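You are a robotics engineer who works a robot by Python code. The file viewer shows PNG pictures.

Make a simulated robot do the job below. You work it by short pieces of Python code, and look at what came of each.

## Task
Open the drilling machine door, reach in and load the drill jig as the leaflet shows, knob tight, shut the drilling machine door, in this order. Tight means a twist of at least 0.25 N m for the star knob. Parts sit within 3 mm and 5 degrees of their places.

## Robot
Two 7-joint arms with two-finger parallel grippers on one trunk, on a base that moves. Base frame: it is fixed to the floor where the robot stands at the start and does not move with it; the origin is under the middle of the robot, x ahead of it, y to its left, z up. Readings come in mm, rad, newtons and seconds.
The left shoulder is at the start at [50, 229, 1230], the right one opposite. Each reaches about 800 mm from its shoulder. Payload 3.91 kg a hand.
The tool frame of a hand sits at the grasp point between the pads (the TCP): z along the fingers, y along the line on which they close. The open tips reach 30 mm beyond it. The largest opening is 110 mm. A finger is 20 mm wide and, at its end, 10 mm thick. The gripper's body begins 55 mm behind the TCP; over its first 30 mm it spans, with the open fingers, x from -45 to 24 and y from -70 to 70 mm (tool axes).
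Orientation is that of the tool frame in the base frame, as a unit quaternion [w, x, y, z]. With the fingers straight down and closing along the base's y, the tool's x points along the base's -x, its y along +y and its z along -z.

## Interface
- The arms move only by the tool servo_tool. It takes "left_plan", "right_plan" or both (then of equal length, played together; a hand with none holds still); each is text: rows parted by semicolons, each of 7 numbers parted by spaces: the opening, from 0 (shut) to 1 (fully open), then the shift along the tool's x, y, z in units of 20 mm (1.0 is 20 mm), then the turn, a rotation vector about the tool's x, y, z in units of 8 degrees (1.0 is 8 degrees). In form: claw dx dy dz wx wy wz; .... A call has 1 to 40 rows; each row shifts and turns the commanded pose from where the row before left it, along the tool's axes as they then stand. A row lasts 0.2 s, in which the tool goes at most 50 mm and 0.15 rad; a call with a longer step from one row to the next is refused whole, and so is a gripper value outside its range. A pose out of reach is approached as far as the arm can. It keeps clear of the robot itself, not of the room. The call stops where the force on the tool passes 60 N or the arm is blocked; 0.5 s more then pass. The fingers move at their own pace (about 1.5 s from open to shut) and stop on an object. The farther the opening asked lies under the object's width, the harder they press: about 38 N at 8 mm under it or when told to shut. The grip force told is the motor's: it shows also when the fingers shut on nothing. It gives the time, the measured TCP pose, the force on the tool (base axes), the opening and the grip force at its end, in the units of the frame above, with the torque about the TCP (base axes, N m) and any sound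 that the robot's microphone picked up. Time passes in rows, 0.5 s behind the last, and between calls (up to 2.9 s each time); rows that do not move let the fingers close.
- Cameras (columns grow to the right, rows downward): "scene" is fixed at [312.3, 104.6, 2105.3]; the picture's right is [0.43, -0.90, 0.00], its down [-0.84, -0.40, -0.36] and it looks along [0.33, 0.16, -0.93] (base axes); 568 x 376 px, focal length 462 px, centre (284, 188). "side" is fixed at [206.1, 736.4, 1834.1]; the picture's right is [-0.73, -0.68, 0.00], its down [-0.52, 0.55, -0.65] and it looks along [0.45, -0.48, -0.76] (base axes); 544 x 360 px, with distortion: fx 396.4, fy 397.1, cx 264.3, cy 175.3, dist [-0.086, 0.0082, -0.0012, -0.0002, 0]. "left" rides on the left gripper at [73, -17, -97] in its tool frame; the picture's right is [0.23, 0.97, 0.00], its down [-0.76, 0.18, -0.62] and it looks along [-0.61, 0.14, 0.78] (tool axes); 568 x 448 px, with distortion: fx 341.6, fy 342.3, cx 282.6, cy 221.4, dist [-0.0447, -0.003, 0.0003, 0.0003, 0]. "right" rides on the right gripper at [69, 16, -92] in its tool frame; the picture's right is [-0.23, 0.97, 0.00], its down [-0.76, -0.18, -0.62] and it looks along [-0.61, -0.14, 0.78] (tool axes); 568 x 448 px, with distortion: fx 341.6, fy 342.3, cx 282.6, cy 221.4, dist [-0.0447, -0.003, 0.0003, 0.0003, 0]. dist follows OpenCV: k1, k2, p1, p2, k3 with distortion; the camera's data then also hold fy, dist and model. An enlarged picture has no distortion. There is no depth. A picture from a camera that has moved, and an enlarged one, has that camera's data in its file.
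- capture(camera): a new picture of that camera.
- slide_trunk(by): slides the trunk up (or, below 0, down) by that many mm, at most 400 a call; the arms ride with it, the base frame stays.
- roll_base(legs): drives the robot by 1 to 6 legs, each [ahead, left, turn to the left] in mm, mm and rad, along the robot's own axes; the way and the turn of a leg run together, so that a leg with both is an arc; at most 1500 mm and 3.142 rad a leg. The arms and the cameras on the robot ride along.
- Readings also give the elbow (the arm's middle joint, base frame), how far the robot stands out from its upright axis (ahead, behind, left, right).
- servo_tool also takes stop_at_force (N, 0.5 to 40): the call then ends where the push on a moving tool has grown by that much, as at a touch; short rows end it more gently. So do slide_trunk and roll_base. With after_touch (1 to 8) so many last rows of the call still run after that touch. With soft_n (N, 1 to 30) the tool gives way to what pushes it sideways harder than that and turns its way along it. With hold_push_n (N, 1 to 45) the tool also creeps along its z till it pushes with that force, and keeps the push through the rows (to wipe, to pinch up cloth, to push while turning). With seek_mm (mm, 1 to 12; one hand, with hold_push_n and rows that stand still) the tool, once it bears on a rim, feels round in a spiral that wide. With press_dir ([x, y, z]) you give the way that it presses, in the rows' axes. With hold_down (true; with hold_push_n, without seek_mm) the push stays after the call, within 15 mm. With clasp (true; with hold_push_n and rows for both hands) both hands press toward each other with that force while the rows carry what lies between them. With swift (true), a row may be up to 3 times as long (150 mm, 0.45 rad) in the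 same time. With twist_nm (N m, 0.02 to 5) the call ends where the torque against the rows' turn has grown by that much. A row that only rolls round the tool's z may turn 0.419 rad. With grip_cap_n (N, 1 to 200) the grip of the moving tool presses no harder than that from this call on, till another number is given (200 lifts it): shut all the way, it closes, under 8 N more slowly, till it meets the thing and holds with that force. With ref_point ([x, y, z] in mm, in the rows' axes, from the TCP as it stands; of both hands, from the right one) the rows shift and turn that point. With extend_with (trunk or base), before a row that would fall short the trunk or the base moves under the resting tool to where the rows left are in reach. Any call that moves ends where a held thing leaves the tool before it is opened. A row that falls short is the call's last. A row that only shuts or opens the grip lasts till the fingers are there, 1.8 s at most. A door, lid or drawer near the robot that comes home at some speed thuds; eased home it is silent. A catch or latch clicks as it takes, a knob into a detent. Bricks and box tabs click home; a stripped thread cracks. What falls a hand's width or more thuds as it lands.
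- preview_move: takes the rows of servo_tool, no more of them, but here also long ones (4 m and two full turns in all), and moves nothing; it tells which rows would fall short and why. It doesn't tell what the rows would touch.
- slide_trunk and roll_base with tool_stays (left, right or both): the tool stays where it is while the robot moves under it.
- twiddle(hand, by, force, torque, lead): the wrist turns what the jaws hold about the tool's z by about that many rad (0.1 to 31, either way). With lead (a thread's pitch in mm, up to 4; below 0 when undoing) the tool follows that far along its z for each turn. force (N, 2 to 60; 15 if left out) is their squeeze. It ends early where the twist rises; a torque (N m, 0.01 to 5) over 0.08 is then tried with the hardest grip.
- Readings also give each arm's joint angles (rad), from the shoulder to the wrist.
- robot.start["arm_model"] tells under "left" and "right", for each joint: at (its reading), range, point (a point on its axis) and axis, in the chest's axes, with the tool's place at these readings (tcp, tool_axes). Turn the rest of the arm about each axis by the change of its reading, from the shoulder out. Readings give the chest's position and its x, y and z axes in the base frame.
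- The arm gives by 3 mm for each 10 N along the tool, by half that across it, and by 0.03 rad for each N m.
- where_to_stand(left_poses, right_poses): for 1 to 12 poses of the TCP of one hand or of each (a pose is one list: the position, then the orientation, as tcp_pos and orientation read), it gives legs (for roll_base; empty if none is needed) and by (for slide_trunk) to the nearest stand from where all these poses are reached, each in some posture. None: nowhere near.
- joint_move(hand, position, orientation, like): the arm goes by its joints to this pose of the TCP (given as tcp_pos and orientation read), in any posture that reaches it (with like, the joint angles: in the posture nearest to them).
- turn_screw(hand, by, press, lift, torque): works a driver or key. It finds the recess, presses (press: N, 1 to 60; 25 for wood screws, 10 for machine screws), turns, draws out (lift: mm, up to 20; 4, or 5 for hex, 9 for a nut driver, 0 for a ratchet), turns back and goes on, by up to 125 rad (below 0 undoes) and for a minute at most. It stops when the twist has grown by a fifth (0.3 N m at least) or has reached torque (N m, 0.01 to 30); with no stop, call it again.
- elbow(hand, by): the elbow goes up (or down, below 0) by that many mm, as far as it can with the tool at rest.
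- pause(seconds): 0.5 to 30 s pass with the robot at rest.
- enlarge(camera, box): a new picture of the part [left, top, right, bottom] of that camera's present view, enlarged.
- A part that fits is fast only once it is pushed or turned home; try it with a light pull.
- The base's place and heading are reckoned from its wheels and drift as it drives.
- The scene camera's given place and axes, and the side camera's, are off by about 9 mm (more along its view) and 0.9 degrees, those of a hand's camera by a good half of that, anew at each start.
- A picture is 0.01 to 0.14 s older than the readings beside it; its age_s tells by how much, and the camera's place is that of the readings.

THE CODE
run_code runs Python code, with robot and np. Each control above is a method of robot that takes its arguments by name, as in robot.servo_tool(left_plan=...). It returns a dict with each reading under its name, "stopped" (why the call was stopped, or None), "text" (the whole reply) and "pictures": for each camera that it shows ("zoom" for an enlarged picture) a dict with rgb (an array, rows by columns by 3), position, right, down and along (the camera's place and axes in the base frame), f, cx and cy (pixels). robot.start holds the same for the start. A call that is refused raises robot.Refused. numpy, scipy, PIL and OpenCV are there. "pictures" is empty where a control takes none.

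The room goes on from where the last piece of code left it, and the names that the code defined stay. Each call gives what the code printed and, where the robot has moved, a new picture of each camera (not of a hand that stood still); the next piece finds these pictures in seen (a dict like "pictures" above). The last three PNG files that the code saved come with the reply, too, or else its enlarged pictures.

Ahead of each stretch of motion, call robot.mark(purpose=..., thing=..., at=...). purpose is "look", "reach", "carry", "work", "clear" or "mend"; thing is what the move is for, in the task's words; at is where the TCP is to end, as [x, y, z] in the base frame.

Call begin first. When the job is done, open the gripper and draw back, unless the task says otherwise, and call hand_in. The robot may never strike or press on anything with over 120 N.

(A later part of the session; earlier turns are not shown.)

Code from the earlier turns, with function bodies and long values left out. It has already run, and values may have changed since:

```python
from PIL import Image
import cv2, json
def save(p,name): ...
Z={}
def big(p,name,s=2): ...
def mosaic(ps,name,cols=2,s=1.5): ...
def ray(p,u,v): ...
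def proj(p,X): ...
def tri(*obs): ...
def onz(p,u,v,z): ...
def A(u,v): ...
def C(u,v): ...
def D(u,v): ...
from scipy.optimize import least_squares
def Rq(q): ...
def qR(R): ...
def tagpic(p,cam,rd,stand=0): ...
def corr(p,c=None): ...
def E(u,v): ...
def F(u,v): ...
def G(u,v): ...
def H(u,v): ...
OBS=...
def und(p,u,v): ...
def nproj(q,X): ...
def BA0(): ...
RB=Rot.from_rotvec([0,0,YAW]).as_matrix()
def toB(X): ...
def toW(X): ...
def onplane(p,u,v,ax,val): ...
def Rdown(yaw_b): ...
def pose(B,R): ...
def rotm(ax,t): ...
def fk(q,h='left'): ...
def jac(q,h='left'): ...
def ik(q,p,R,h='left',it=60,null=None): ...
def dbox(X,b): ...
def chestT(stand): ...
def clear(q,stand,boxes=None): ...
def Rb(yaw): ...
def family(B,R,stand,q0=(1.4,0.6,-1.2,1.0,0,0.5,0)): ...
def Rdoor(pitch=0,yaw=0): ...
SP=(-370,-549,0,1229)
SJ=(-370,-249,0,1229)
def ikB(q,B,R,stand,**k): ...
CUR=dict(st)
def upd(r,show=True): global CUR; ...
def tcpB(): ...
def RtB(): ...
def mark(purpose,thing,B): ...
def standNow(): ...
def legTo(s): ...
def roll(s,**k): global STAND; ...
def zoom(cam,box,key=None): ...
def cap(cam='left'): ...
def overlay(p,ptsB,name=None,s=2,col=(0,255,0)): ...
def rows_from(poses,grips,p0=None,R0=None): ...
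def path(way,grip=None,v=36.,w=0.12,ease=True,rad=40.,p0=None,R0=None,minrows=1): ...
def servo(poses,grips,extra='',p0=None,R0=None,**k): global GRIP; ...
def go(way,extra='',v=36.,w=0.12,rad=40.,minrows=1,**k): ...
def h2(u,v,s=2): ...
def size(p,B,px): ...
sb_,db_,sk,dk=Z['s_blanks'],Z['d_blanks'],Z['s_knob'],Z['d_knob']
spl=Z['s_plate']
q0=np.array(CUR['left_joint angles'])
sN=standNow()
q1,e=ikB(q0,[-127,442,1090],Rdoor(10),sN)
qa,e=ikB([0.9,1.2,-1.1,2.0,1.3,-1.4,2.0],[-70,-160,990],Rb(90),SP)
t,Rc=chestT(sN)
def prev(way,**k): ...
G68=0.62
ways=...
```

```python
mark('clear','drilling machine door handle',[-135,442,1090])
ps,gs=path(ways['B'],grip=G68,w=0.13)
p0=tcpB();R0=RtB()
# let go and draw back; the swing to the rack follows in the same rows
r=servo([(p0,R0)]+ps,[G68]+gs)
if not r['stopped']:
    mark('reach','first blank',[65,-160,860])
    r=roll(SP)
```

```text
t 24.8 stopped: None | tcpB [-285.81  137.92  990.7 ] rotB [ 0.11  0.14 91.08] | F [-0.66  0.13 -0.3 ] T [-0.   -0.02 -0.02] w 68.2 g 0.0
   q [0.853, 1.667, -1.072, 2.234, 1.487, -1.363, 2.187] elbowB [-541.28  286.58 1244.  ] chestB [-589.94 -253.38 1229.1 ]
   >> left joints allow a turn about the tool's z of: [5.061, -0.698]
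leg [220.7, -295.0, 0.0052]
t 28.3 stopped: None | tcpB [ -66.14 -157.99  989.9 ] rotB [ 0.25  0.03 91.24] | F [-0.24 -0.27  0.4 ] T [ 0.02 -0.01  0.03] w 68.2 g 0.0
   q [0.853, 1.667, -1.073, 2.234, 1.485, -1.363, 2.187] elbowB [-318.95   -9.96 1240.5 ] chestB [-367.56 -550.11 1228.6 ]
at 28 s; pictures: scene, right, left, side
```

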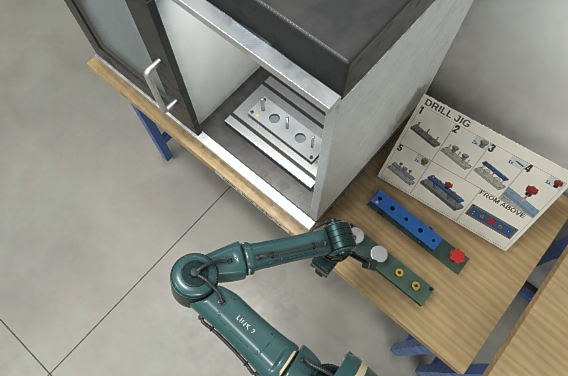

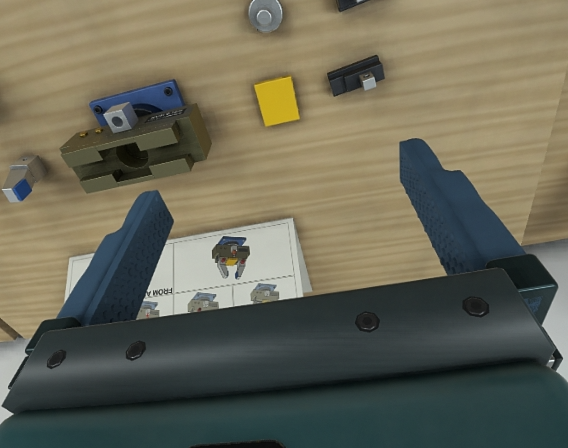

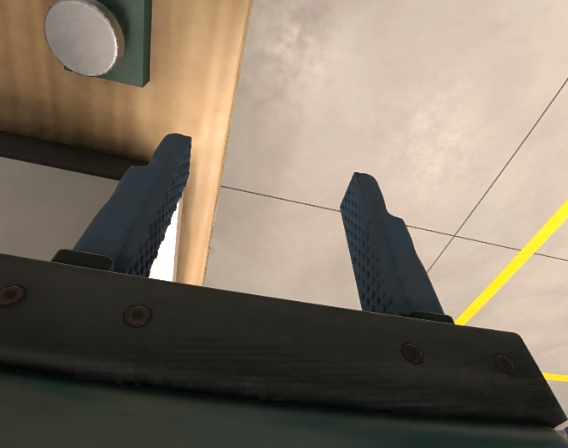

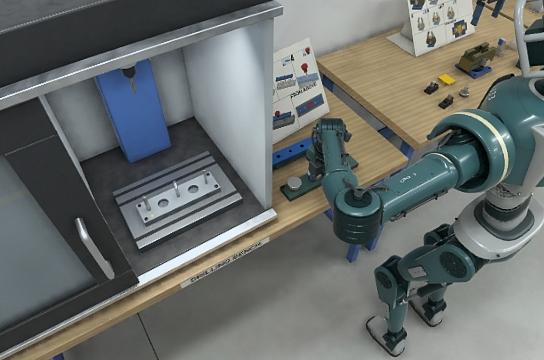

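```python
from scipy.ndimage import map_coordinates, gaussian_filter
def camB(p,c=None):
    q=corr(p,c); q=dict(q); q['position']=toB(q['position'])
    for k in('right','down','along'): q[k]=q[k]@RB
    return q
def zoomAt(B,r,cam='left',key=None):
    """enlarge round bench point B, r = half size in mm"""
    q=camB(cap(cam)); u,v=proj(q,B); h=max(r*q['f']/((np.array(B)-q['position'])@q['along']),30)
    H_,W_=q['rgb'].shape[:2]; hw=h*W_/H_
    x0=np.clip(u-hw,0,max(0,W_-2*hw)); y0=np.clip(v-h,0,max(0,H_-2*h))
    return zoom(cam,[x0,y0,min(W_,x0+2*hw),min(H_,y0+2*h)],key)
def circ(c,r,th): return np.array(c)+r*np.stack([np.cos(th),np.sin(th),0*th],-1)
def edges(p,c,r,a0=0,a1=360,n=72,win=8,sign=0,chan=None,sig=1.0):
    """edge pixels along the normals of the projected level circle; sign=+1: brighter outside"""
    q=camB(p); th=np.radians(np.linspace(a0,a1,n,endpoint=False)); U=proj(q,circ(c,r,th)); Tn=proj(q,circ(c,r,th+1e-3))-U
    N=np.stack([Tn[:,1],-Tn[:,0]],1); N/=np.linalg.norm(N,axis=1)[:,None]
    N*=np.sign(((proj(q,circ(c,r+.1,th))-U)*N).sum(1))[:,None]
    im=p['rgb'].astype(float); ims=[im[...,k] for k in range(3)] if chan is None and sign==0 else [im@np.array(chan if chan is not None else [.33,.33,.33])]
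    s=np.arange(-win,win+.01,.25); out=[]; H_,W_=im.shape[:2]; ims=[gaussian_filter(x,sig) for x in ims]
    for u,nn,t in zip(U,N,th):
        xy=u+s[:,None]*nn
        if xy.min()<1 or xy[:,0].max()>W_-2 or xy[:,1].max()>H_-2: continue
        g=np.array([np.gradient(map_coordinates(x,[xy[:,1],xy[:,0]],order=3,prefilter=False),.25) for x in ims])
        g=np.linalg.norm(g,axis=0) if sign==0 else sign*g[0]
        i=int(np.argmax(g))
        if 0<i<len(s)-1 and g[i]>1.5:
            d=(g[i-1]-g[i+1])/(2*(g[i-1]-2*g[i]+g[i+1])); out.append(u+(s[i]+.25*d)*nn)
    return np.array(out)
def back(q,U,z):
    assert q.get('dist') is None
    d=((U[:,0]-q['cx'])/q['f'])[:,None]*q['right']+((U[:,1]-q['cy'])/q['f'])[:,None]*q['down']+q['along']
    return q['position']+d*((z-q['position'][2])/d[:,2])[:,None]
def fitc(p,c,r,wins=(14,5),fixr=False,**k):
    c=np.array(c,float); q=camB(p)
    for win in wins:
        U=edges(p,c,r,win=win,**k); X=back(q,U,c[2])[:,:2]
        f=lambda x:np.linalg.norm(X-x[:2],axis=1)-(r if fixr else x[2])
        s=least_squares(f,[c[0],c[1],r],loss='cauchy',f_scale=0.3 if win>6 else 0.1)
        c[:2]=s.x[:2]; r=r if fixr else s.x[2]
    ok=np.abs(s.fun)<0.25
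    return dict(c=c,r=r,U=U[ok],Uall=U,n=(int(ok.sum()),len(U)),rms=float(np.sqrt(np.mean(s.fun[ok]**2))),p=p)
def show(p,fits=(),circles=(),pts=(),name=None,s=2):
    im=cv2.resize(np.ascontiguousarray(p['rgb']),None,fx=s,fy=s,interpolation=cv2.INTER_CUBIC); q=camB(p)
    def dot(u,col,r=1): cv2.circle(im,(int(round((u[0]+.5)*s-.5)),int(round((u[1]+.5)*s-.5))),r,col,-1)
    for f in fits:
        for u in f['Uall']: dot(u,(255,0,0),2)
        for u in f['U']: dot(u,(0,255,0),2)
    for c,r in circles:
        for u in proj(q,circ(c,r,np.linspace(0,2*np.pi,60))): dot(u,(255,0,255))
    for B in pts: dot(proj(q,B),(0,255,255),3)
    if name: Image.fromarray(im).save(name)
    return im
p=zoomAt([65,-152,840],42,key='b1_far')
show(p,circles=[([65,-159.7,850.3],24),([65,-159.7,838.3],24)],pts=[[34,-124.8,818.7],[86,-132,821]],name='a.png')
```

```text
at 28 s; pictures: a.png
```

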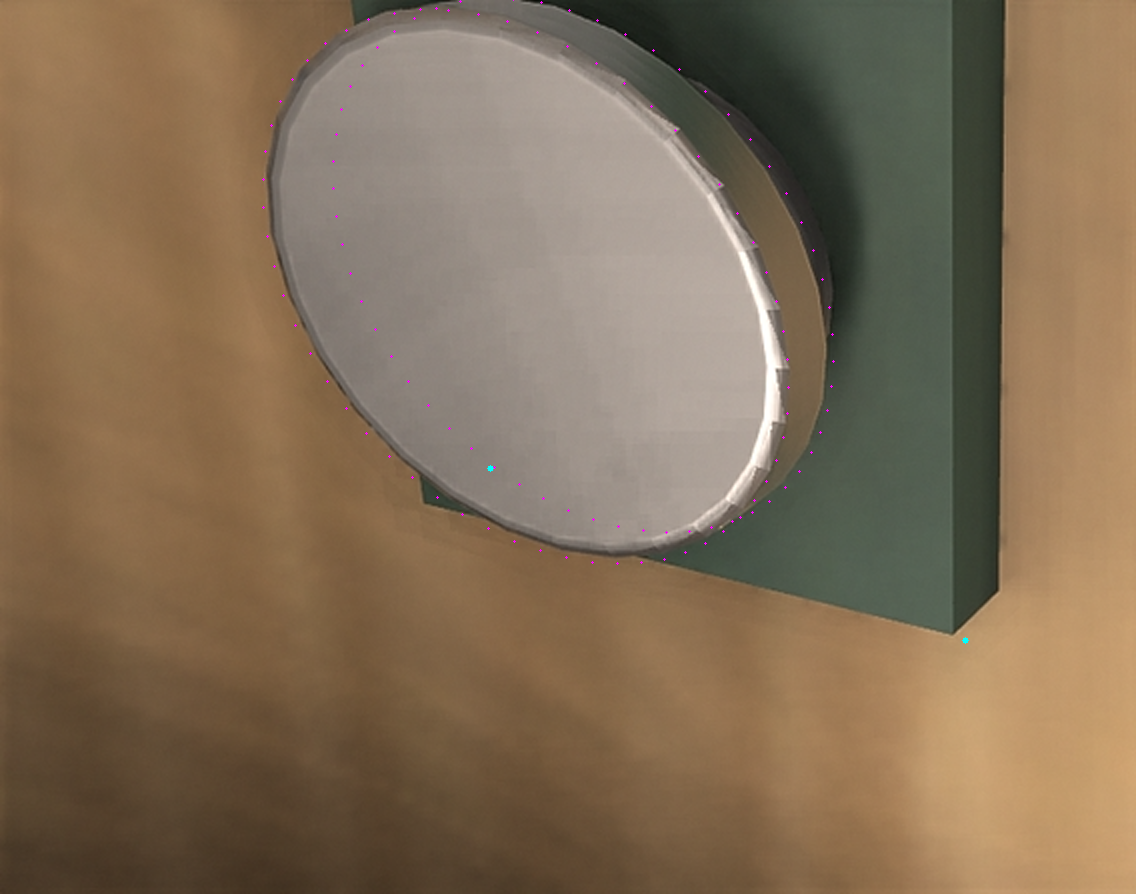

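```python
def simclear(way,**k):
    ps,gs=path(way,**k); q=np.array(CUR['left_joint angles']); s=standNow(); out=[]
    for B,R in ps:
        q,e=ikB(q,B,R,s); out.append((clear(q,s,WALLS)[0],e))
    out=np.array(out); print('min clear %.0f  max ik err %.1f'%(out[:,0].min(),out[:,1].max()),'q',q,'elbow',clear(q,s)[1]); return out[:,0].min()
WALLS=[((0,-48,800),(520,-20,1560)),((5,396,800),(520,870,1560)),((-8,-48,1450),(520,870,1600)),((-55,430,990),(0,455,1190)),((310,130,1300),(520,250,1500)),((345,170,1160),(390,210,1310))]
w_=[([50,-160,935],Rb(90)),([65,-160,905],Rb(90))]
simclear(w_+[([65,-160,860],Rb(90))])
r=go(w_)
a=zoomAt([65,-160,845],36,key='b1_near')
show(a,circles=[([65,-159.7,849.3],24),([65,-159.7,838.3],24)],pts=[[34,-124.8,818.7],[86,-132,821]],name='a.png')
```

```text
min clear 42  max ik err 0.0 q [ 0.8   1.13 -1.13  1.61  1.25 -1.32  2.03] elbow [-202.77  -49.42 1130.77]
t 30.1 stopped: None | tcpB [  66.08 -160.65  905.5 ] rotB [-0.27  0.09 89.68] | F [-0.61 -0.06  0.2 ] T [0.01 0.02 0.04] w 68.2 g 0.2
   q [0.848, 1.168, -1.073, 1.682, 1.29, -1.419, 2.033] elbowB [-207.07  -42.11 1145.2 ] chestB [-367.62 -549.92 1228.6 ]
   >> left joints allow a turn about the tool's z of: [5.061, -0.873]
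at 30 s; pictures: scene, left, side, a.png
```

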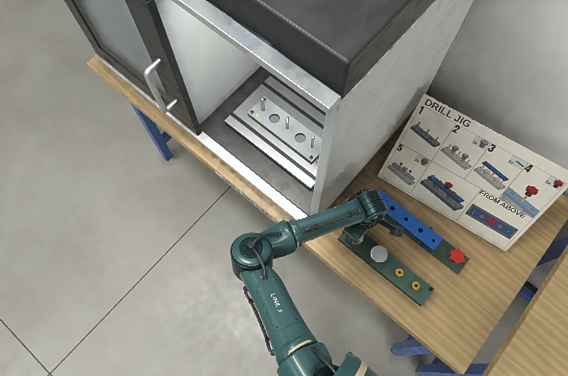

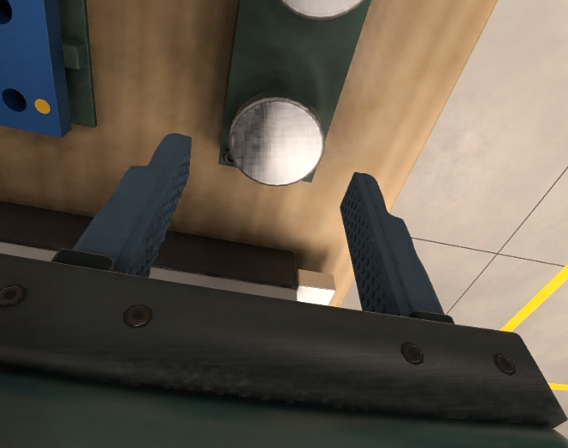

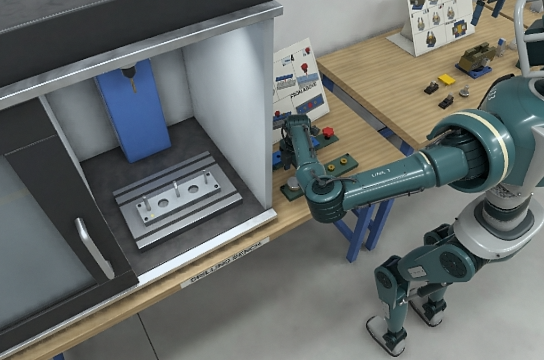

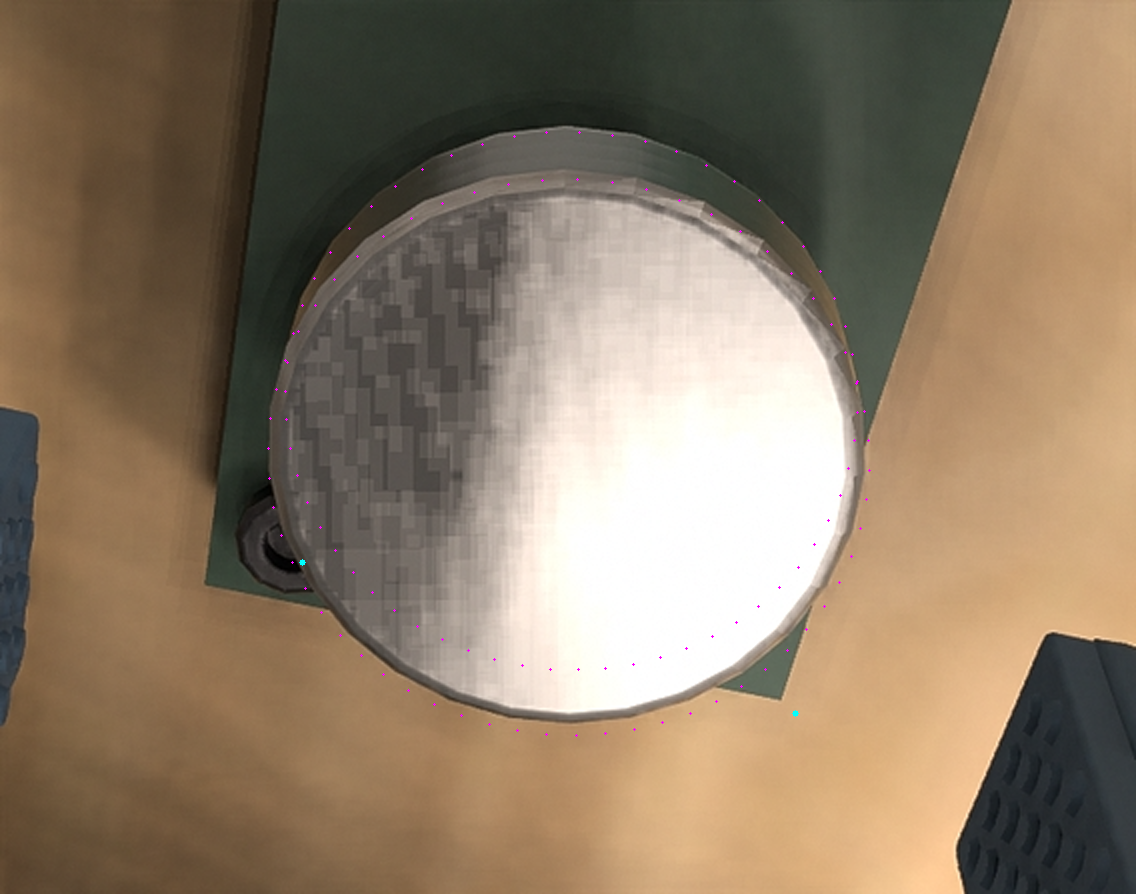

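```python
def fit3(p,arcs,x0,free=(0,1,2),wins=(14,5),**k):
    """arcs: (dx,dy,dz,r,a0,a1[,kw]) circles riding on point x; returns point by one view"""
    x=np.array(x0,float); q=camB(p); free=list(free)
    for win in wins:
        Us=[edges(p,x+np.array(A_[:3]),A_[3],a0=A_[4],a1=A_[5],n=max(8,int((A_[5]-A_[4])/4)),win=win,**{**k,**(A_[6] if len(A_)>6 else {})}) for A_ in arcs]
        def f(y):
            xx=x.copy(); xx[free]=y
            return np.concatenate([np.linalg.norm(back(q,U,xx[2]+A_[2])[:,:2]-xx[:2]-np.array(A_[:2]),axis=1)-A_[3] if len(U) else [] for U,A_ in zip(Us,arcs)])
        s=least_squares(f,x[free],loss='cauchy',f_scale=0.3 if win>6 else 0.12); x[free]=s.x
    U=np.vstack([u for u in Us if len(u)]); ok=np.abs(s.fun)<0.3
    return dict(c=x,U=U[ok],Uall=U,n=(int(ok.sum()),len(U)),rms=round(float(np.sqrt(np.mean(s.fun[ok]**2))),3))
def camang(p,c):
    d=camB(p)['position']-np.array(c); return np.degrees(np.arctan2(d[1],d[0]))
def fitblank(p,c,free=(0,1,2)):
    t=camang(p,c); return fit3(p,[(0,0,-1,23.95,t+100,t+260),(0,0,-12,23.95,t-70,t+70)],c,free=free)
for k in('b1_far','b1_near'):
    f=fitblank(Z[k],[65.2,-160.5,850.3]); print(k,f['c'],f['n'],f['rms']); f=fitblank(Z[k],[65.2,-160.5,850.3],(0,1)); print(k,f['c'],f['n'],f['rms'])
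zoomAt([197,-144,828],30,key='pl_from_b1'); zoomAt([30,-70,830],50,key='rail_from_b1')
c=f['c']
r=go([([c[0],c[1],861],Rb(90))],extra='; 0 0 0 0 0 0 0',v=14)
a=zoomAt(tcpB()+[0,0,-25],45,key='b1_grip'); show(a,circles=[(c+[0,0,-1],24),(c+[0,0,-12],24),(c+[0,0,-32],16)],name='a.png')
```

```text
b1_far [  67.72 -158.39  844.82] (58, 72) 0.133
b1_far [  65.28 -160.62  850.3 ] (35, 66) 0.132
b1_near [  65.15 -158.52  844.94] (57, 75) 0.13
b1_near [  65.3  -160.08  850.3 ] (36, 71) 0.059
t 32.5 stopped: None | tcpB [  65.28 -160.35  862.  ] rotB [ 0.14 -0.11 90.1 ] | F [-0.19 -0.46 -0.3 ] T [-0.02  0.03  0.02] w 47.0 g 37.9
   q [0.782, 1.121, -1.1, 1.613, 1.236, -1.333, 2.028] elbowB [-200.93  -51.85 1128.3 ] chestB [-367.52 -549.89 1228.6 ]
   >> left joints allow a turn about the tool's z of: [5.061, -0.873]
at 33 s; pictures: scene, left, side, a.png
```

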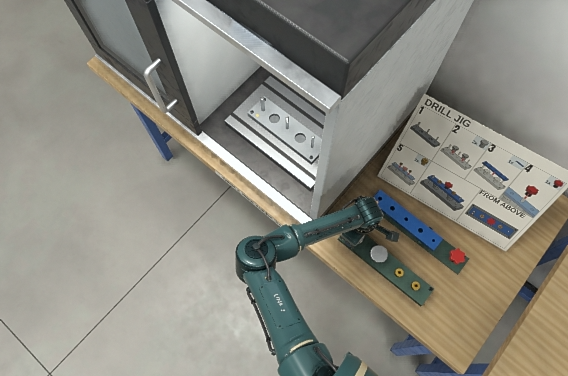

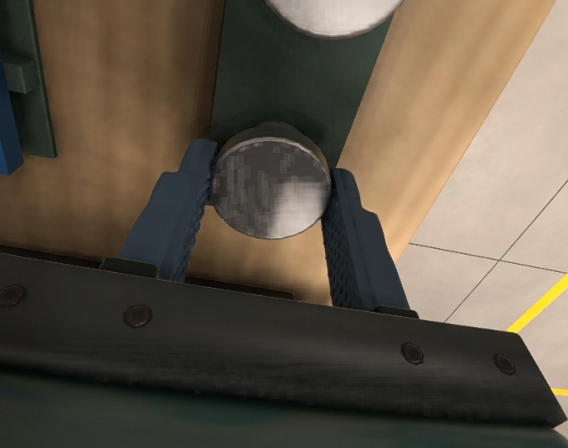

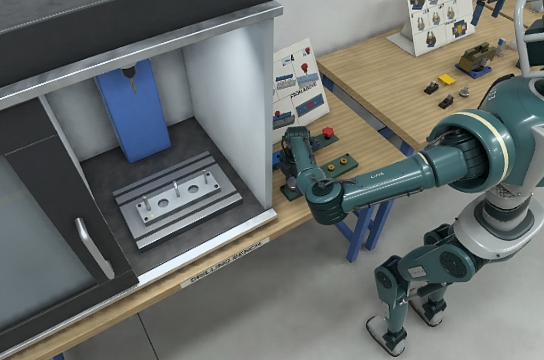

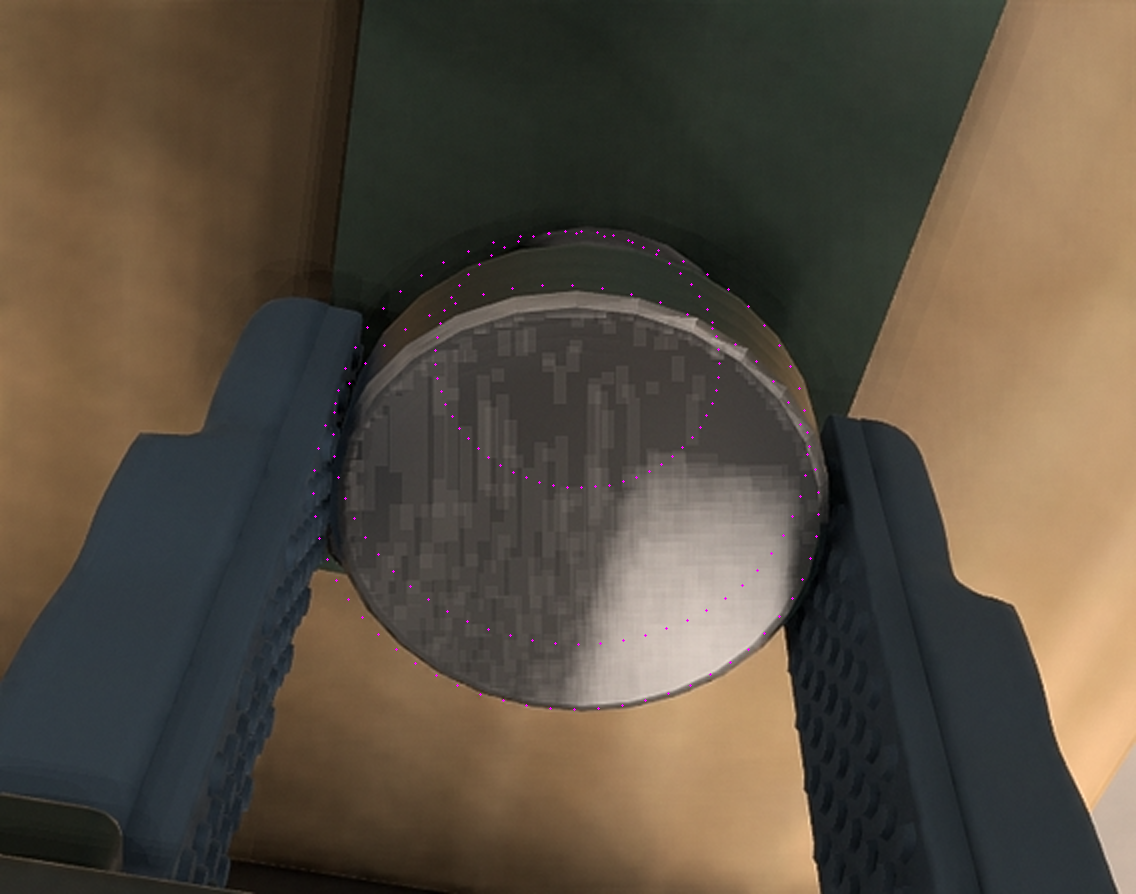

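```python
GR={'b1':dict(tcp=tcpB(),R=RtB())}
mark('carry','first blank',[177,240,940])
p=tcpB()
w_=[([p[0],p[1],905],None),([20,-150,945],None),([-100,-110,960],None)]
simclear(w_)
r=go(w_,rad=25)
if not r['stopped']: r=roll(SJ)
```

```text
min clear 41  max ik err 0.0 q [ 0.7   1.84 -1.14  2.2   1.49 -1.11  2.  ] elbow [-352.31  -17.45 1284.49]
t 34.6 stopped: None | tcpB [-101.04 -110.63  959.4 ] rotB [ 0.03 -0.25 90.1 ] | F [ 0.04  0.22 -4.  ] T [ 0.    0.   -0.01] w 47.0 g 37.8
   q [0.714, 1.841, -1.15, 2.203, 1.491, -1.117, 2.002] elbowB [-353.77  -19.12 1283.2 ] chestB [-365.95 -549.57 1228.9 ]
   >> left joints allow a turn about the tool's z of: [4.887, -0.873]
leg [-4.4, 300.6, 0.0022]
t 37.9 stopped: None | tcpB [-103.94  193.24  959.5 ] rotB [ 0.14 -0.11 90.35] | F [ 0.29  1.22 -4.  ] T [0.01 0.   0.01] w 47.0 g 37.7
   q [0.714, 1.841, -1.15, 2.203, 1.489, -1.115, 2.004] elbowB [-359.11  285.34 1282.5 ] chestB [-370.88 -247.39 1229.2 ]
at 38 s; pictures: scene, right, left, side
```

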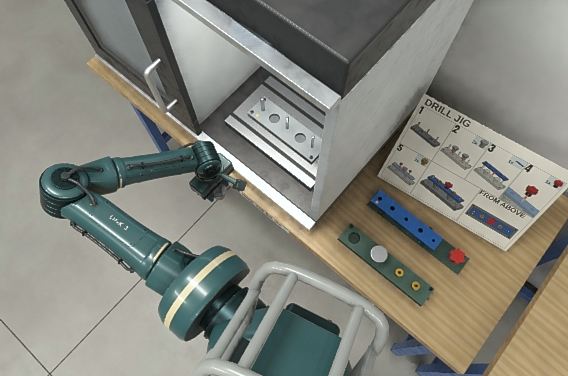

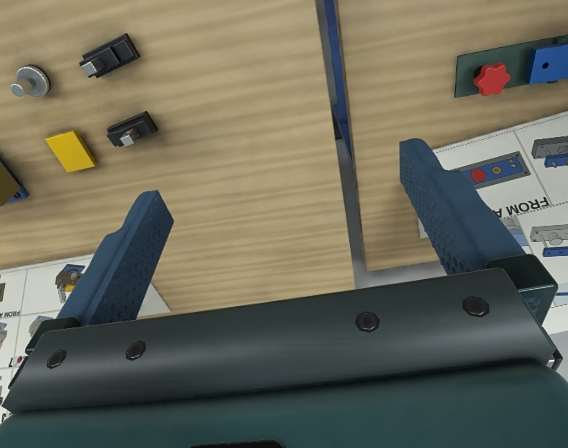

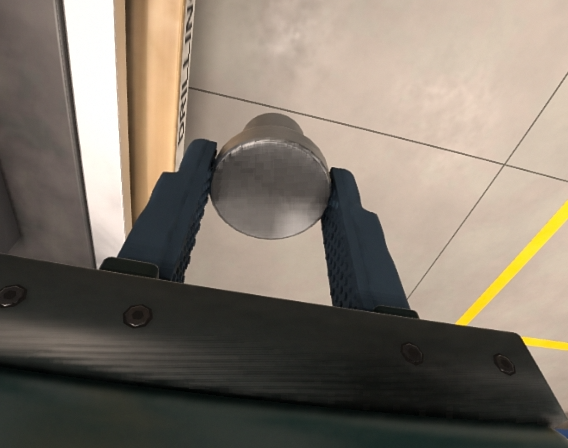

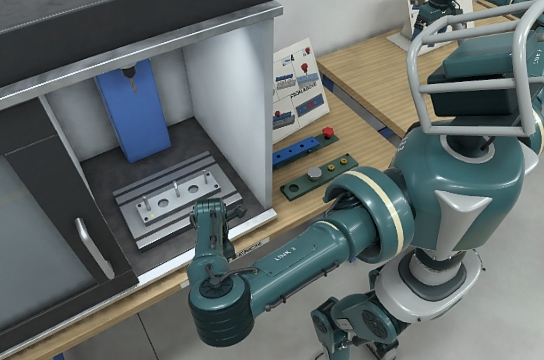

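```python
zoomAt(tcpB()+[0,0,-30],42,key='b1_hand')
w_=[([60,225,1025],Rb(90)),([165,240,1025],None),([177,240,1005],None)]
simclear(w_)
r=go(w_)
L=cap(); Z['J1_full']=L
JM={'holeL':([177,240,893.7],16.3),'holeR':([177,140,893.7],16.3),'pinL':([177,285,957],4),'stud':([177,190,961],4),'pinR':([177,95,957],2.5),'dot':([150.6,285,893.7],4)}
show(L,circles=list(JM.values()),name='a.png')
```

```text
min clear 106  max ik err 0.0 q [ 1.2   0.88 -0.93  0.94  1.17 -1.7   1.53] elbow [-120.51  209.52 1163.16]
t 40.5 stopped: None | tcpB [ 175.36  240.9  1005.3 ] rotB [ 0.14 -0.11 89.94] | F [ 0.85 -0.08 -4.1 ] T [0.02 0.01 0.02] w 47.0 g 37.8
   q [1.206, 0.888, -0.951, 0.96, 1.189, -1.705, 1.539] elbowB [-124.75  215.19 1162.8 ] chestB [-369.57 -246.11 1225.5 ]
   >> left joints allow a turn about the tool's z of: [4.538, -1.396]
at 41 s; pictures: scene, left, side, a.png
```

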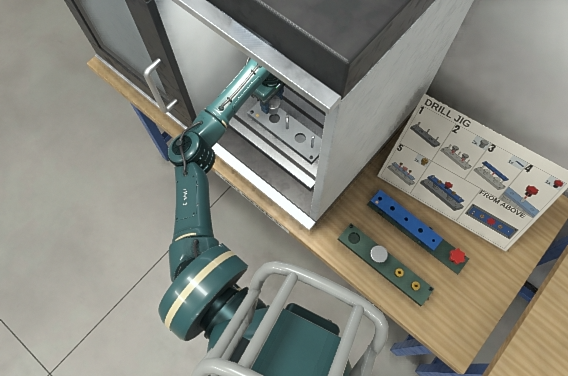

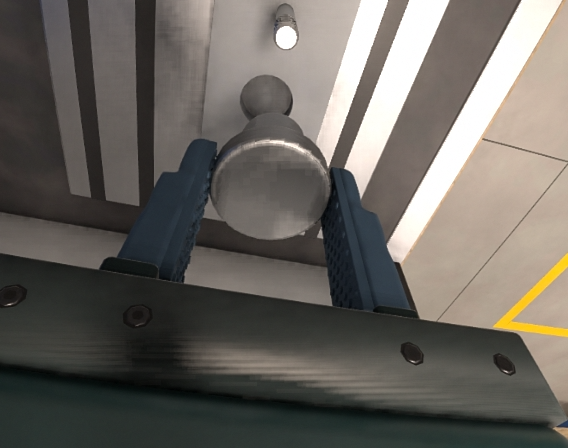

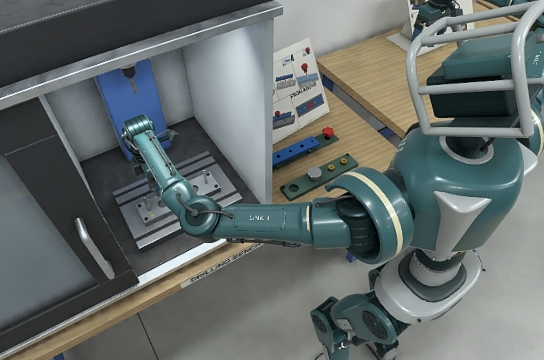

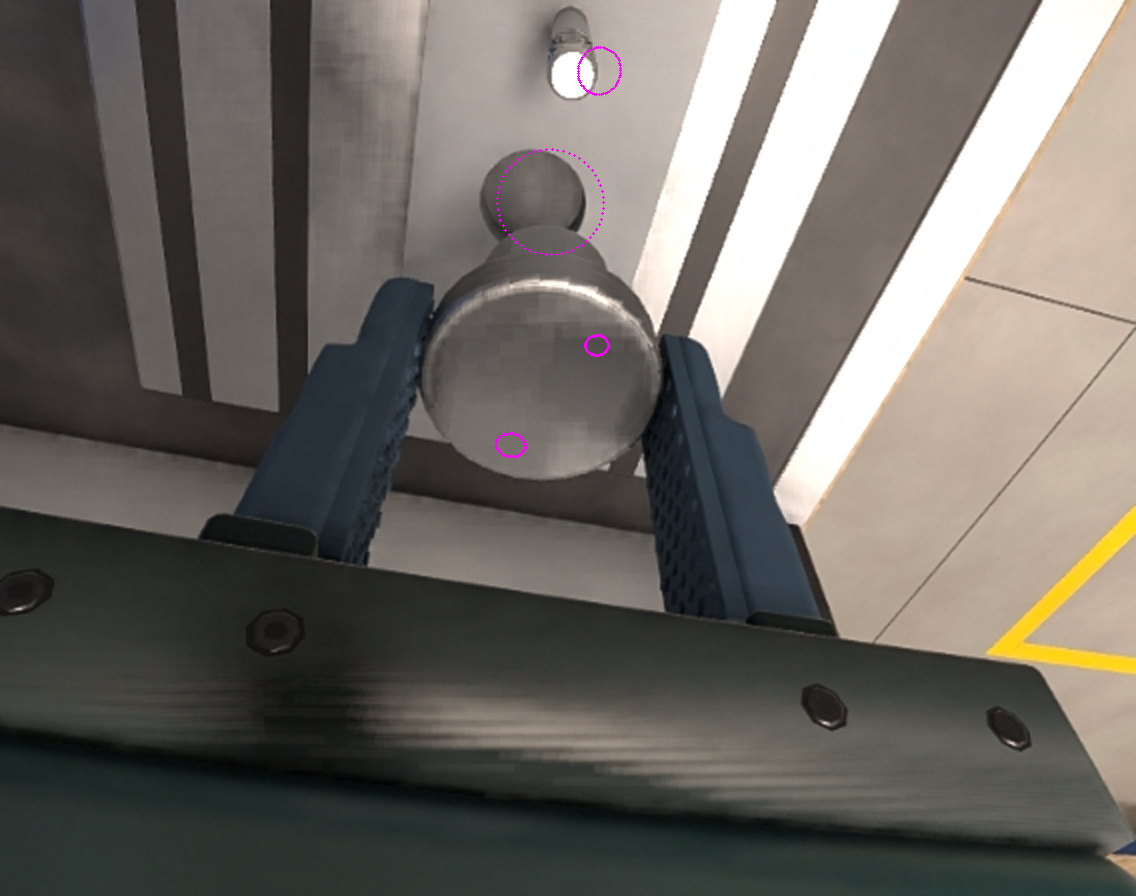

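```python
a=zoom('left',[215,60,325,150],'J1_hole'); b=zoom('left',[245,0,325,62],'J1_stud'); c=zoom('scene',[235,70,310,135],'J1_s'); d=zoom('side',[125,140,200,225],'J1_d')
mosaic([a,b,c,d],'m.png')
f=fitc(a,[182.5,239.5,893.7],16.3,a0=150,a1=390); print(f['c'],f['r'],f['n'],f['rms'])
show(a,[f],name='a.png')
big(Z['b1_hand'],'b.png')
```

```text
[182.01 241.3  893.7 ] 16.226778871643287 (69, 69) 0.05527694893503195
at 41 s; pictures: m.png, a.png, b.png
```

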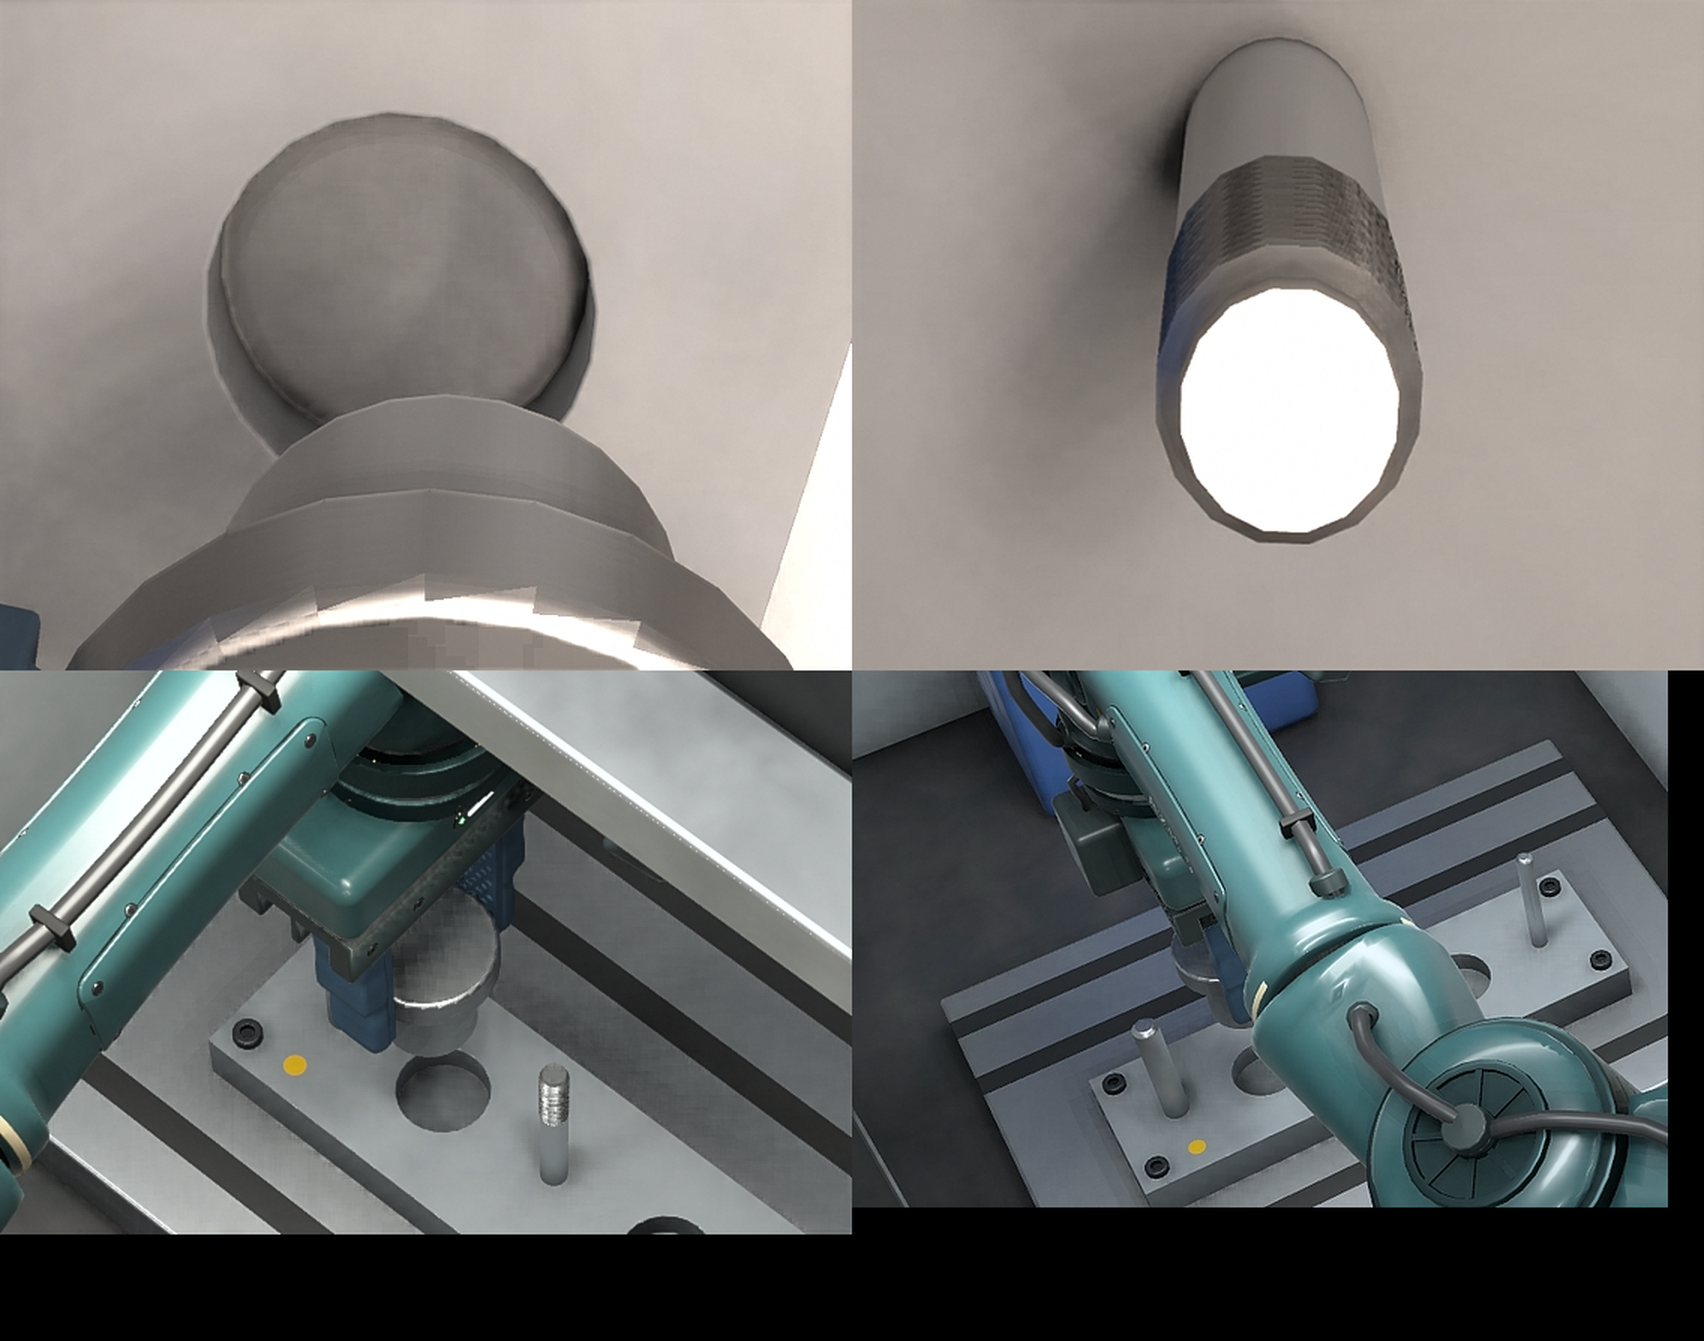

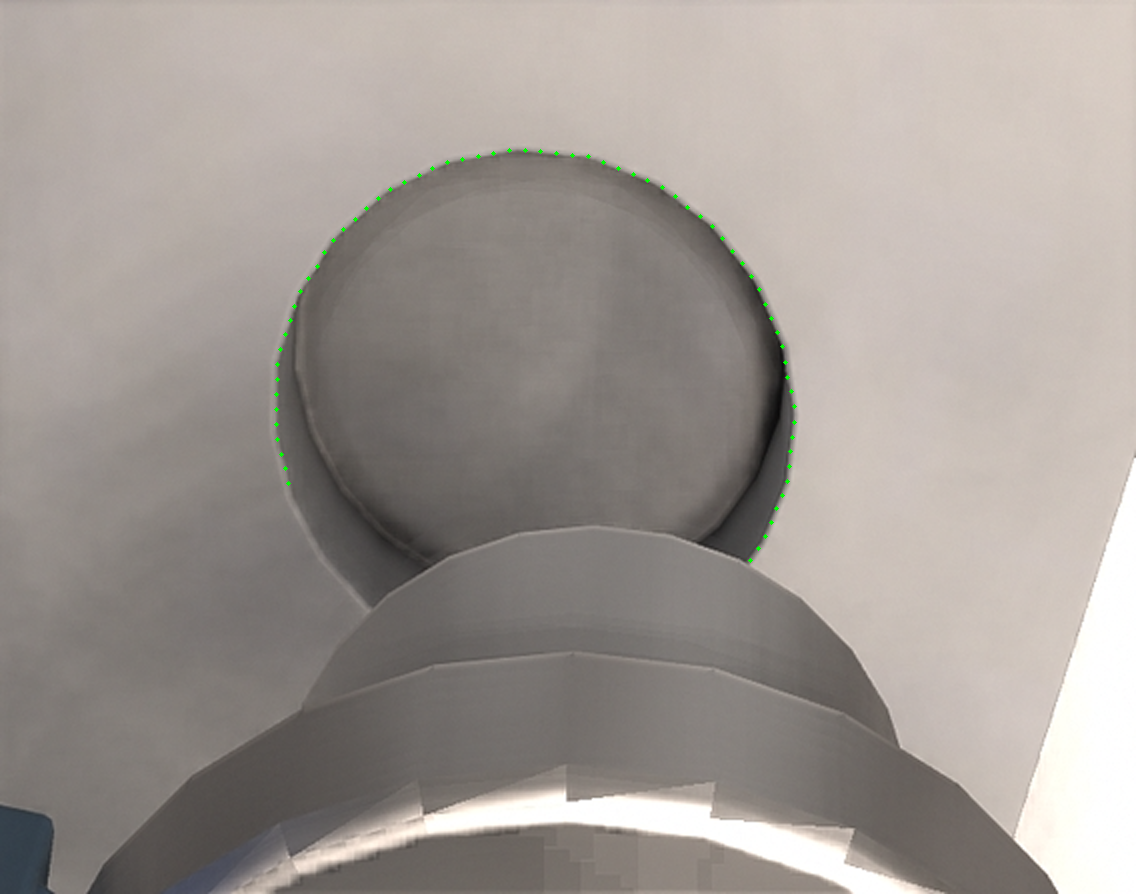

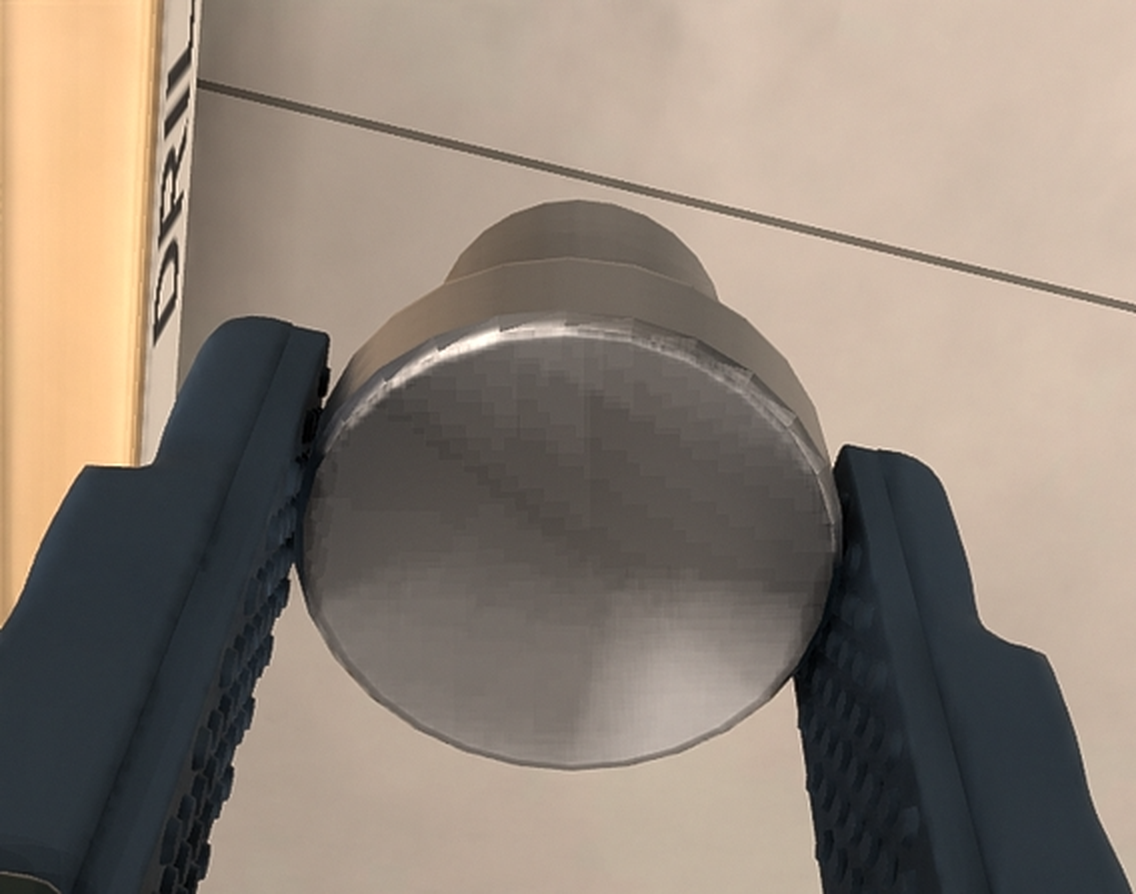

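```python
# general fit in bench axes: cameras, drift per stand, pose noise per hand picture, points, circles
def hh(p,u,v,s=2): return (p,(u+.5)/s-.5,(v+.5)/s-.5)
bf,bn,bh=Z['b1_far'],Z['b1_near'],Z['b1_hand']
OBS['rack_fl']=[hh(sb_,148,219,1.5),hh(db_,1052-852,487,1.5),hh(bf,953,635),hh(bn,781,700),E(696,323)]
OBS['rack_fl']=OBS['rack_fl'][:4]
OBS['rack_flb']=[hh(sb_,144,232,1.5),hh(db_,1050-852,524,1.5),hh(bf,999,590)]
OBS['rack_bl']=[hh(sb_,270,74,1.5),hh(db_,931-852,342,1.5),hh(bf,424,503),hh(bn,205,584),E(658,426)]
OBS['j_studt'].append(hh(Z['J1_stud'],1290-852,410.5,1.5))
for k in('dot','jscrew_fl','pinL_top','holeL'): OBS.pop(k,None)
TIPS=[(E(615,155),-110.2),(H(1055,788),110.2),(hh(bh,328,334),-47.0),(hh(bh,847,446),47.0),(hh(bn,37,415),-68.2),(hh(bn,1047,634),68.2)]
mosaic([Z['pl_from_b1'],Z['rail_from_b1']],'m.png',s=1.5)
```

```text
at 41 s; pictures: m.png
```

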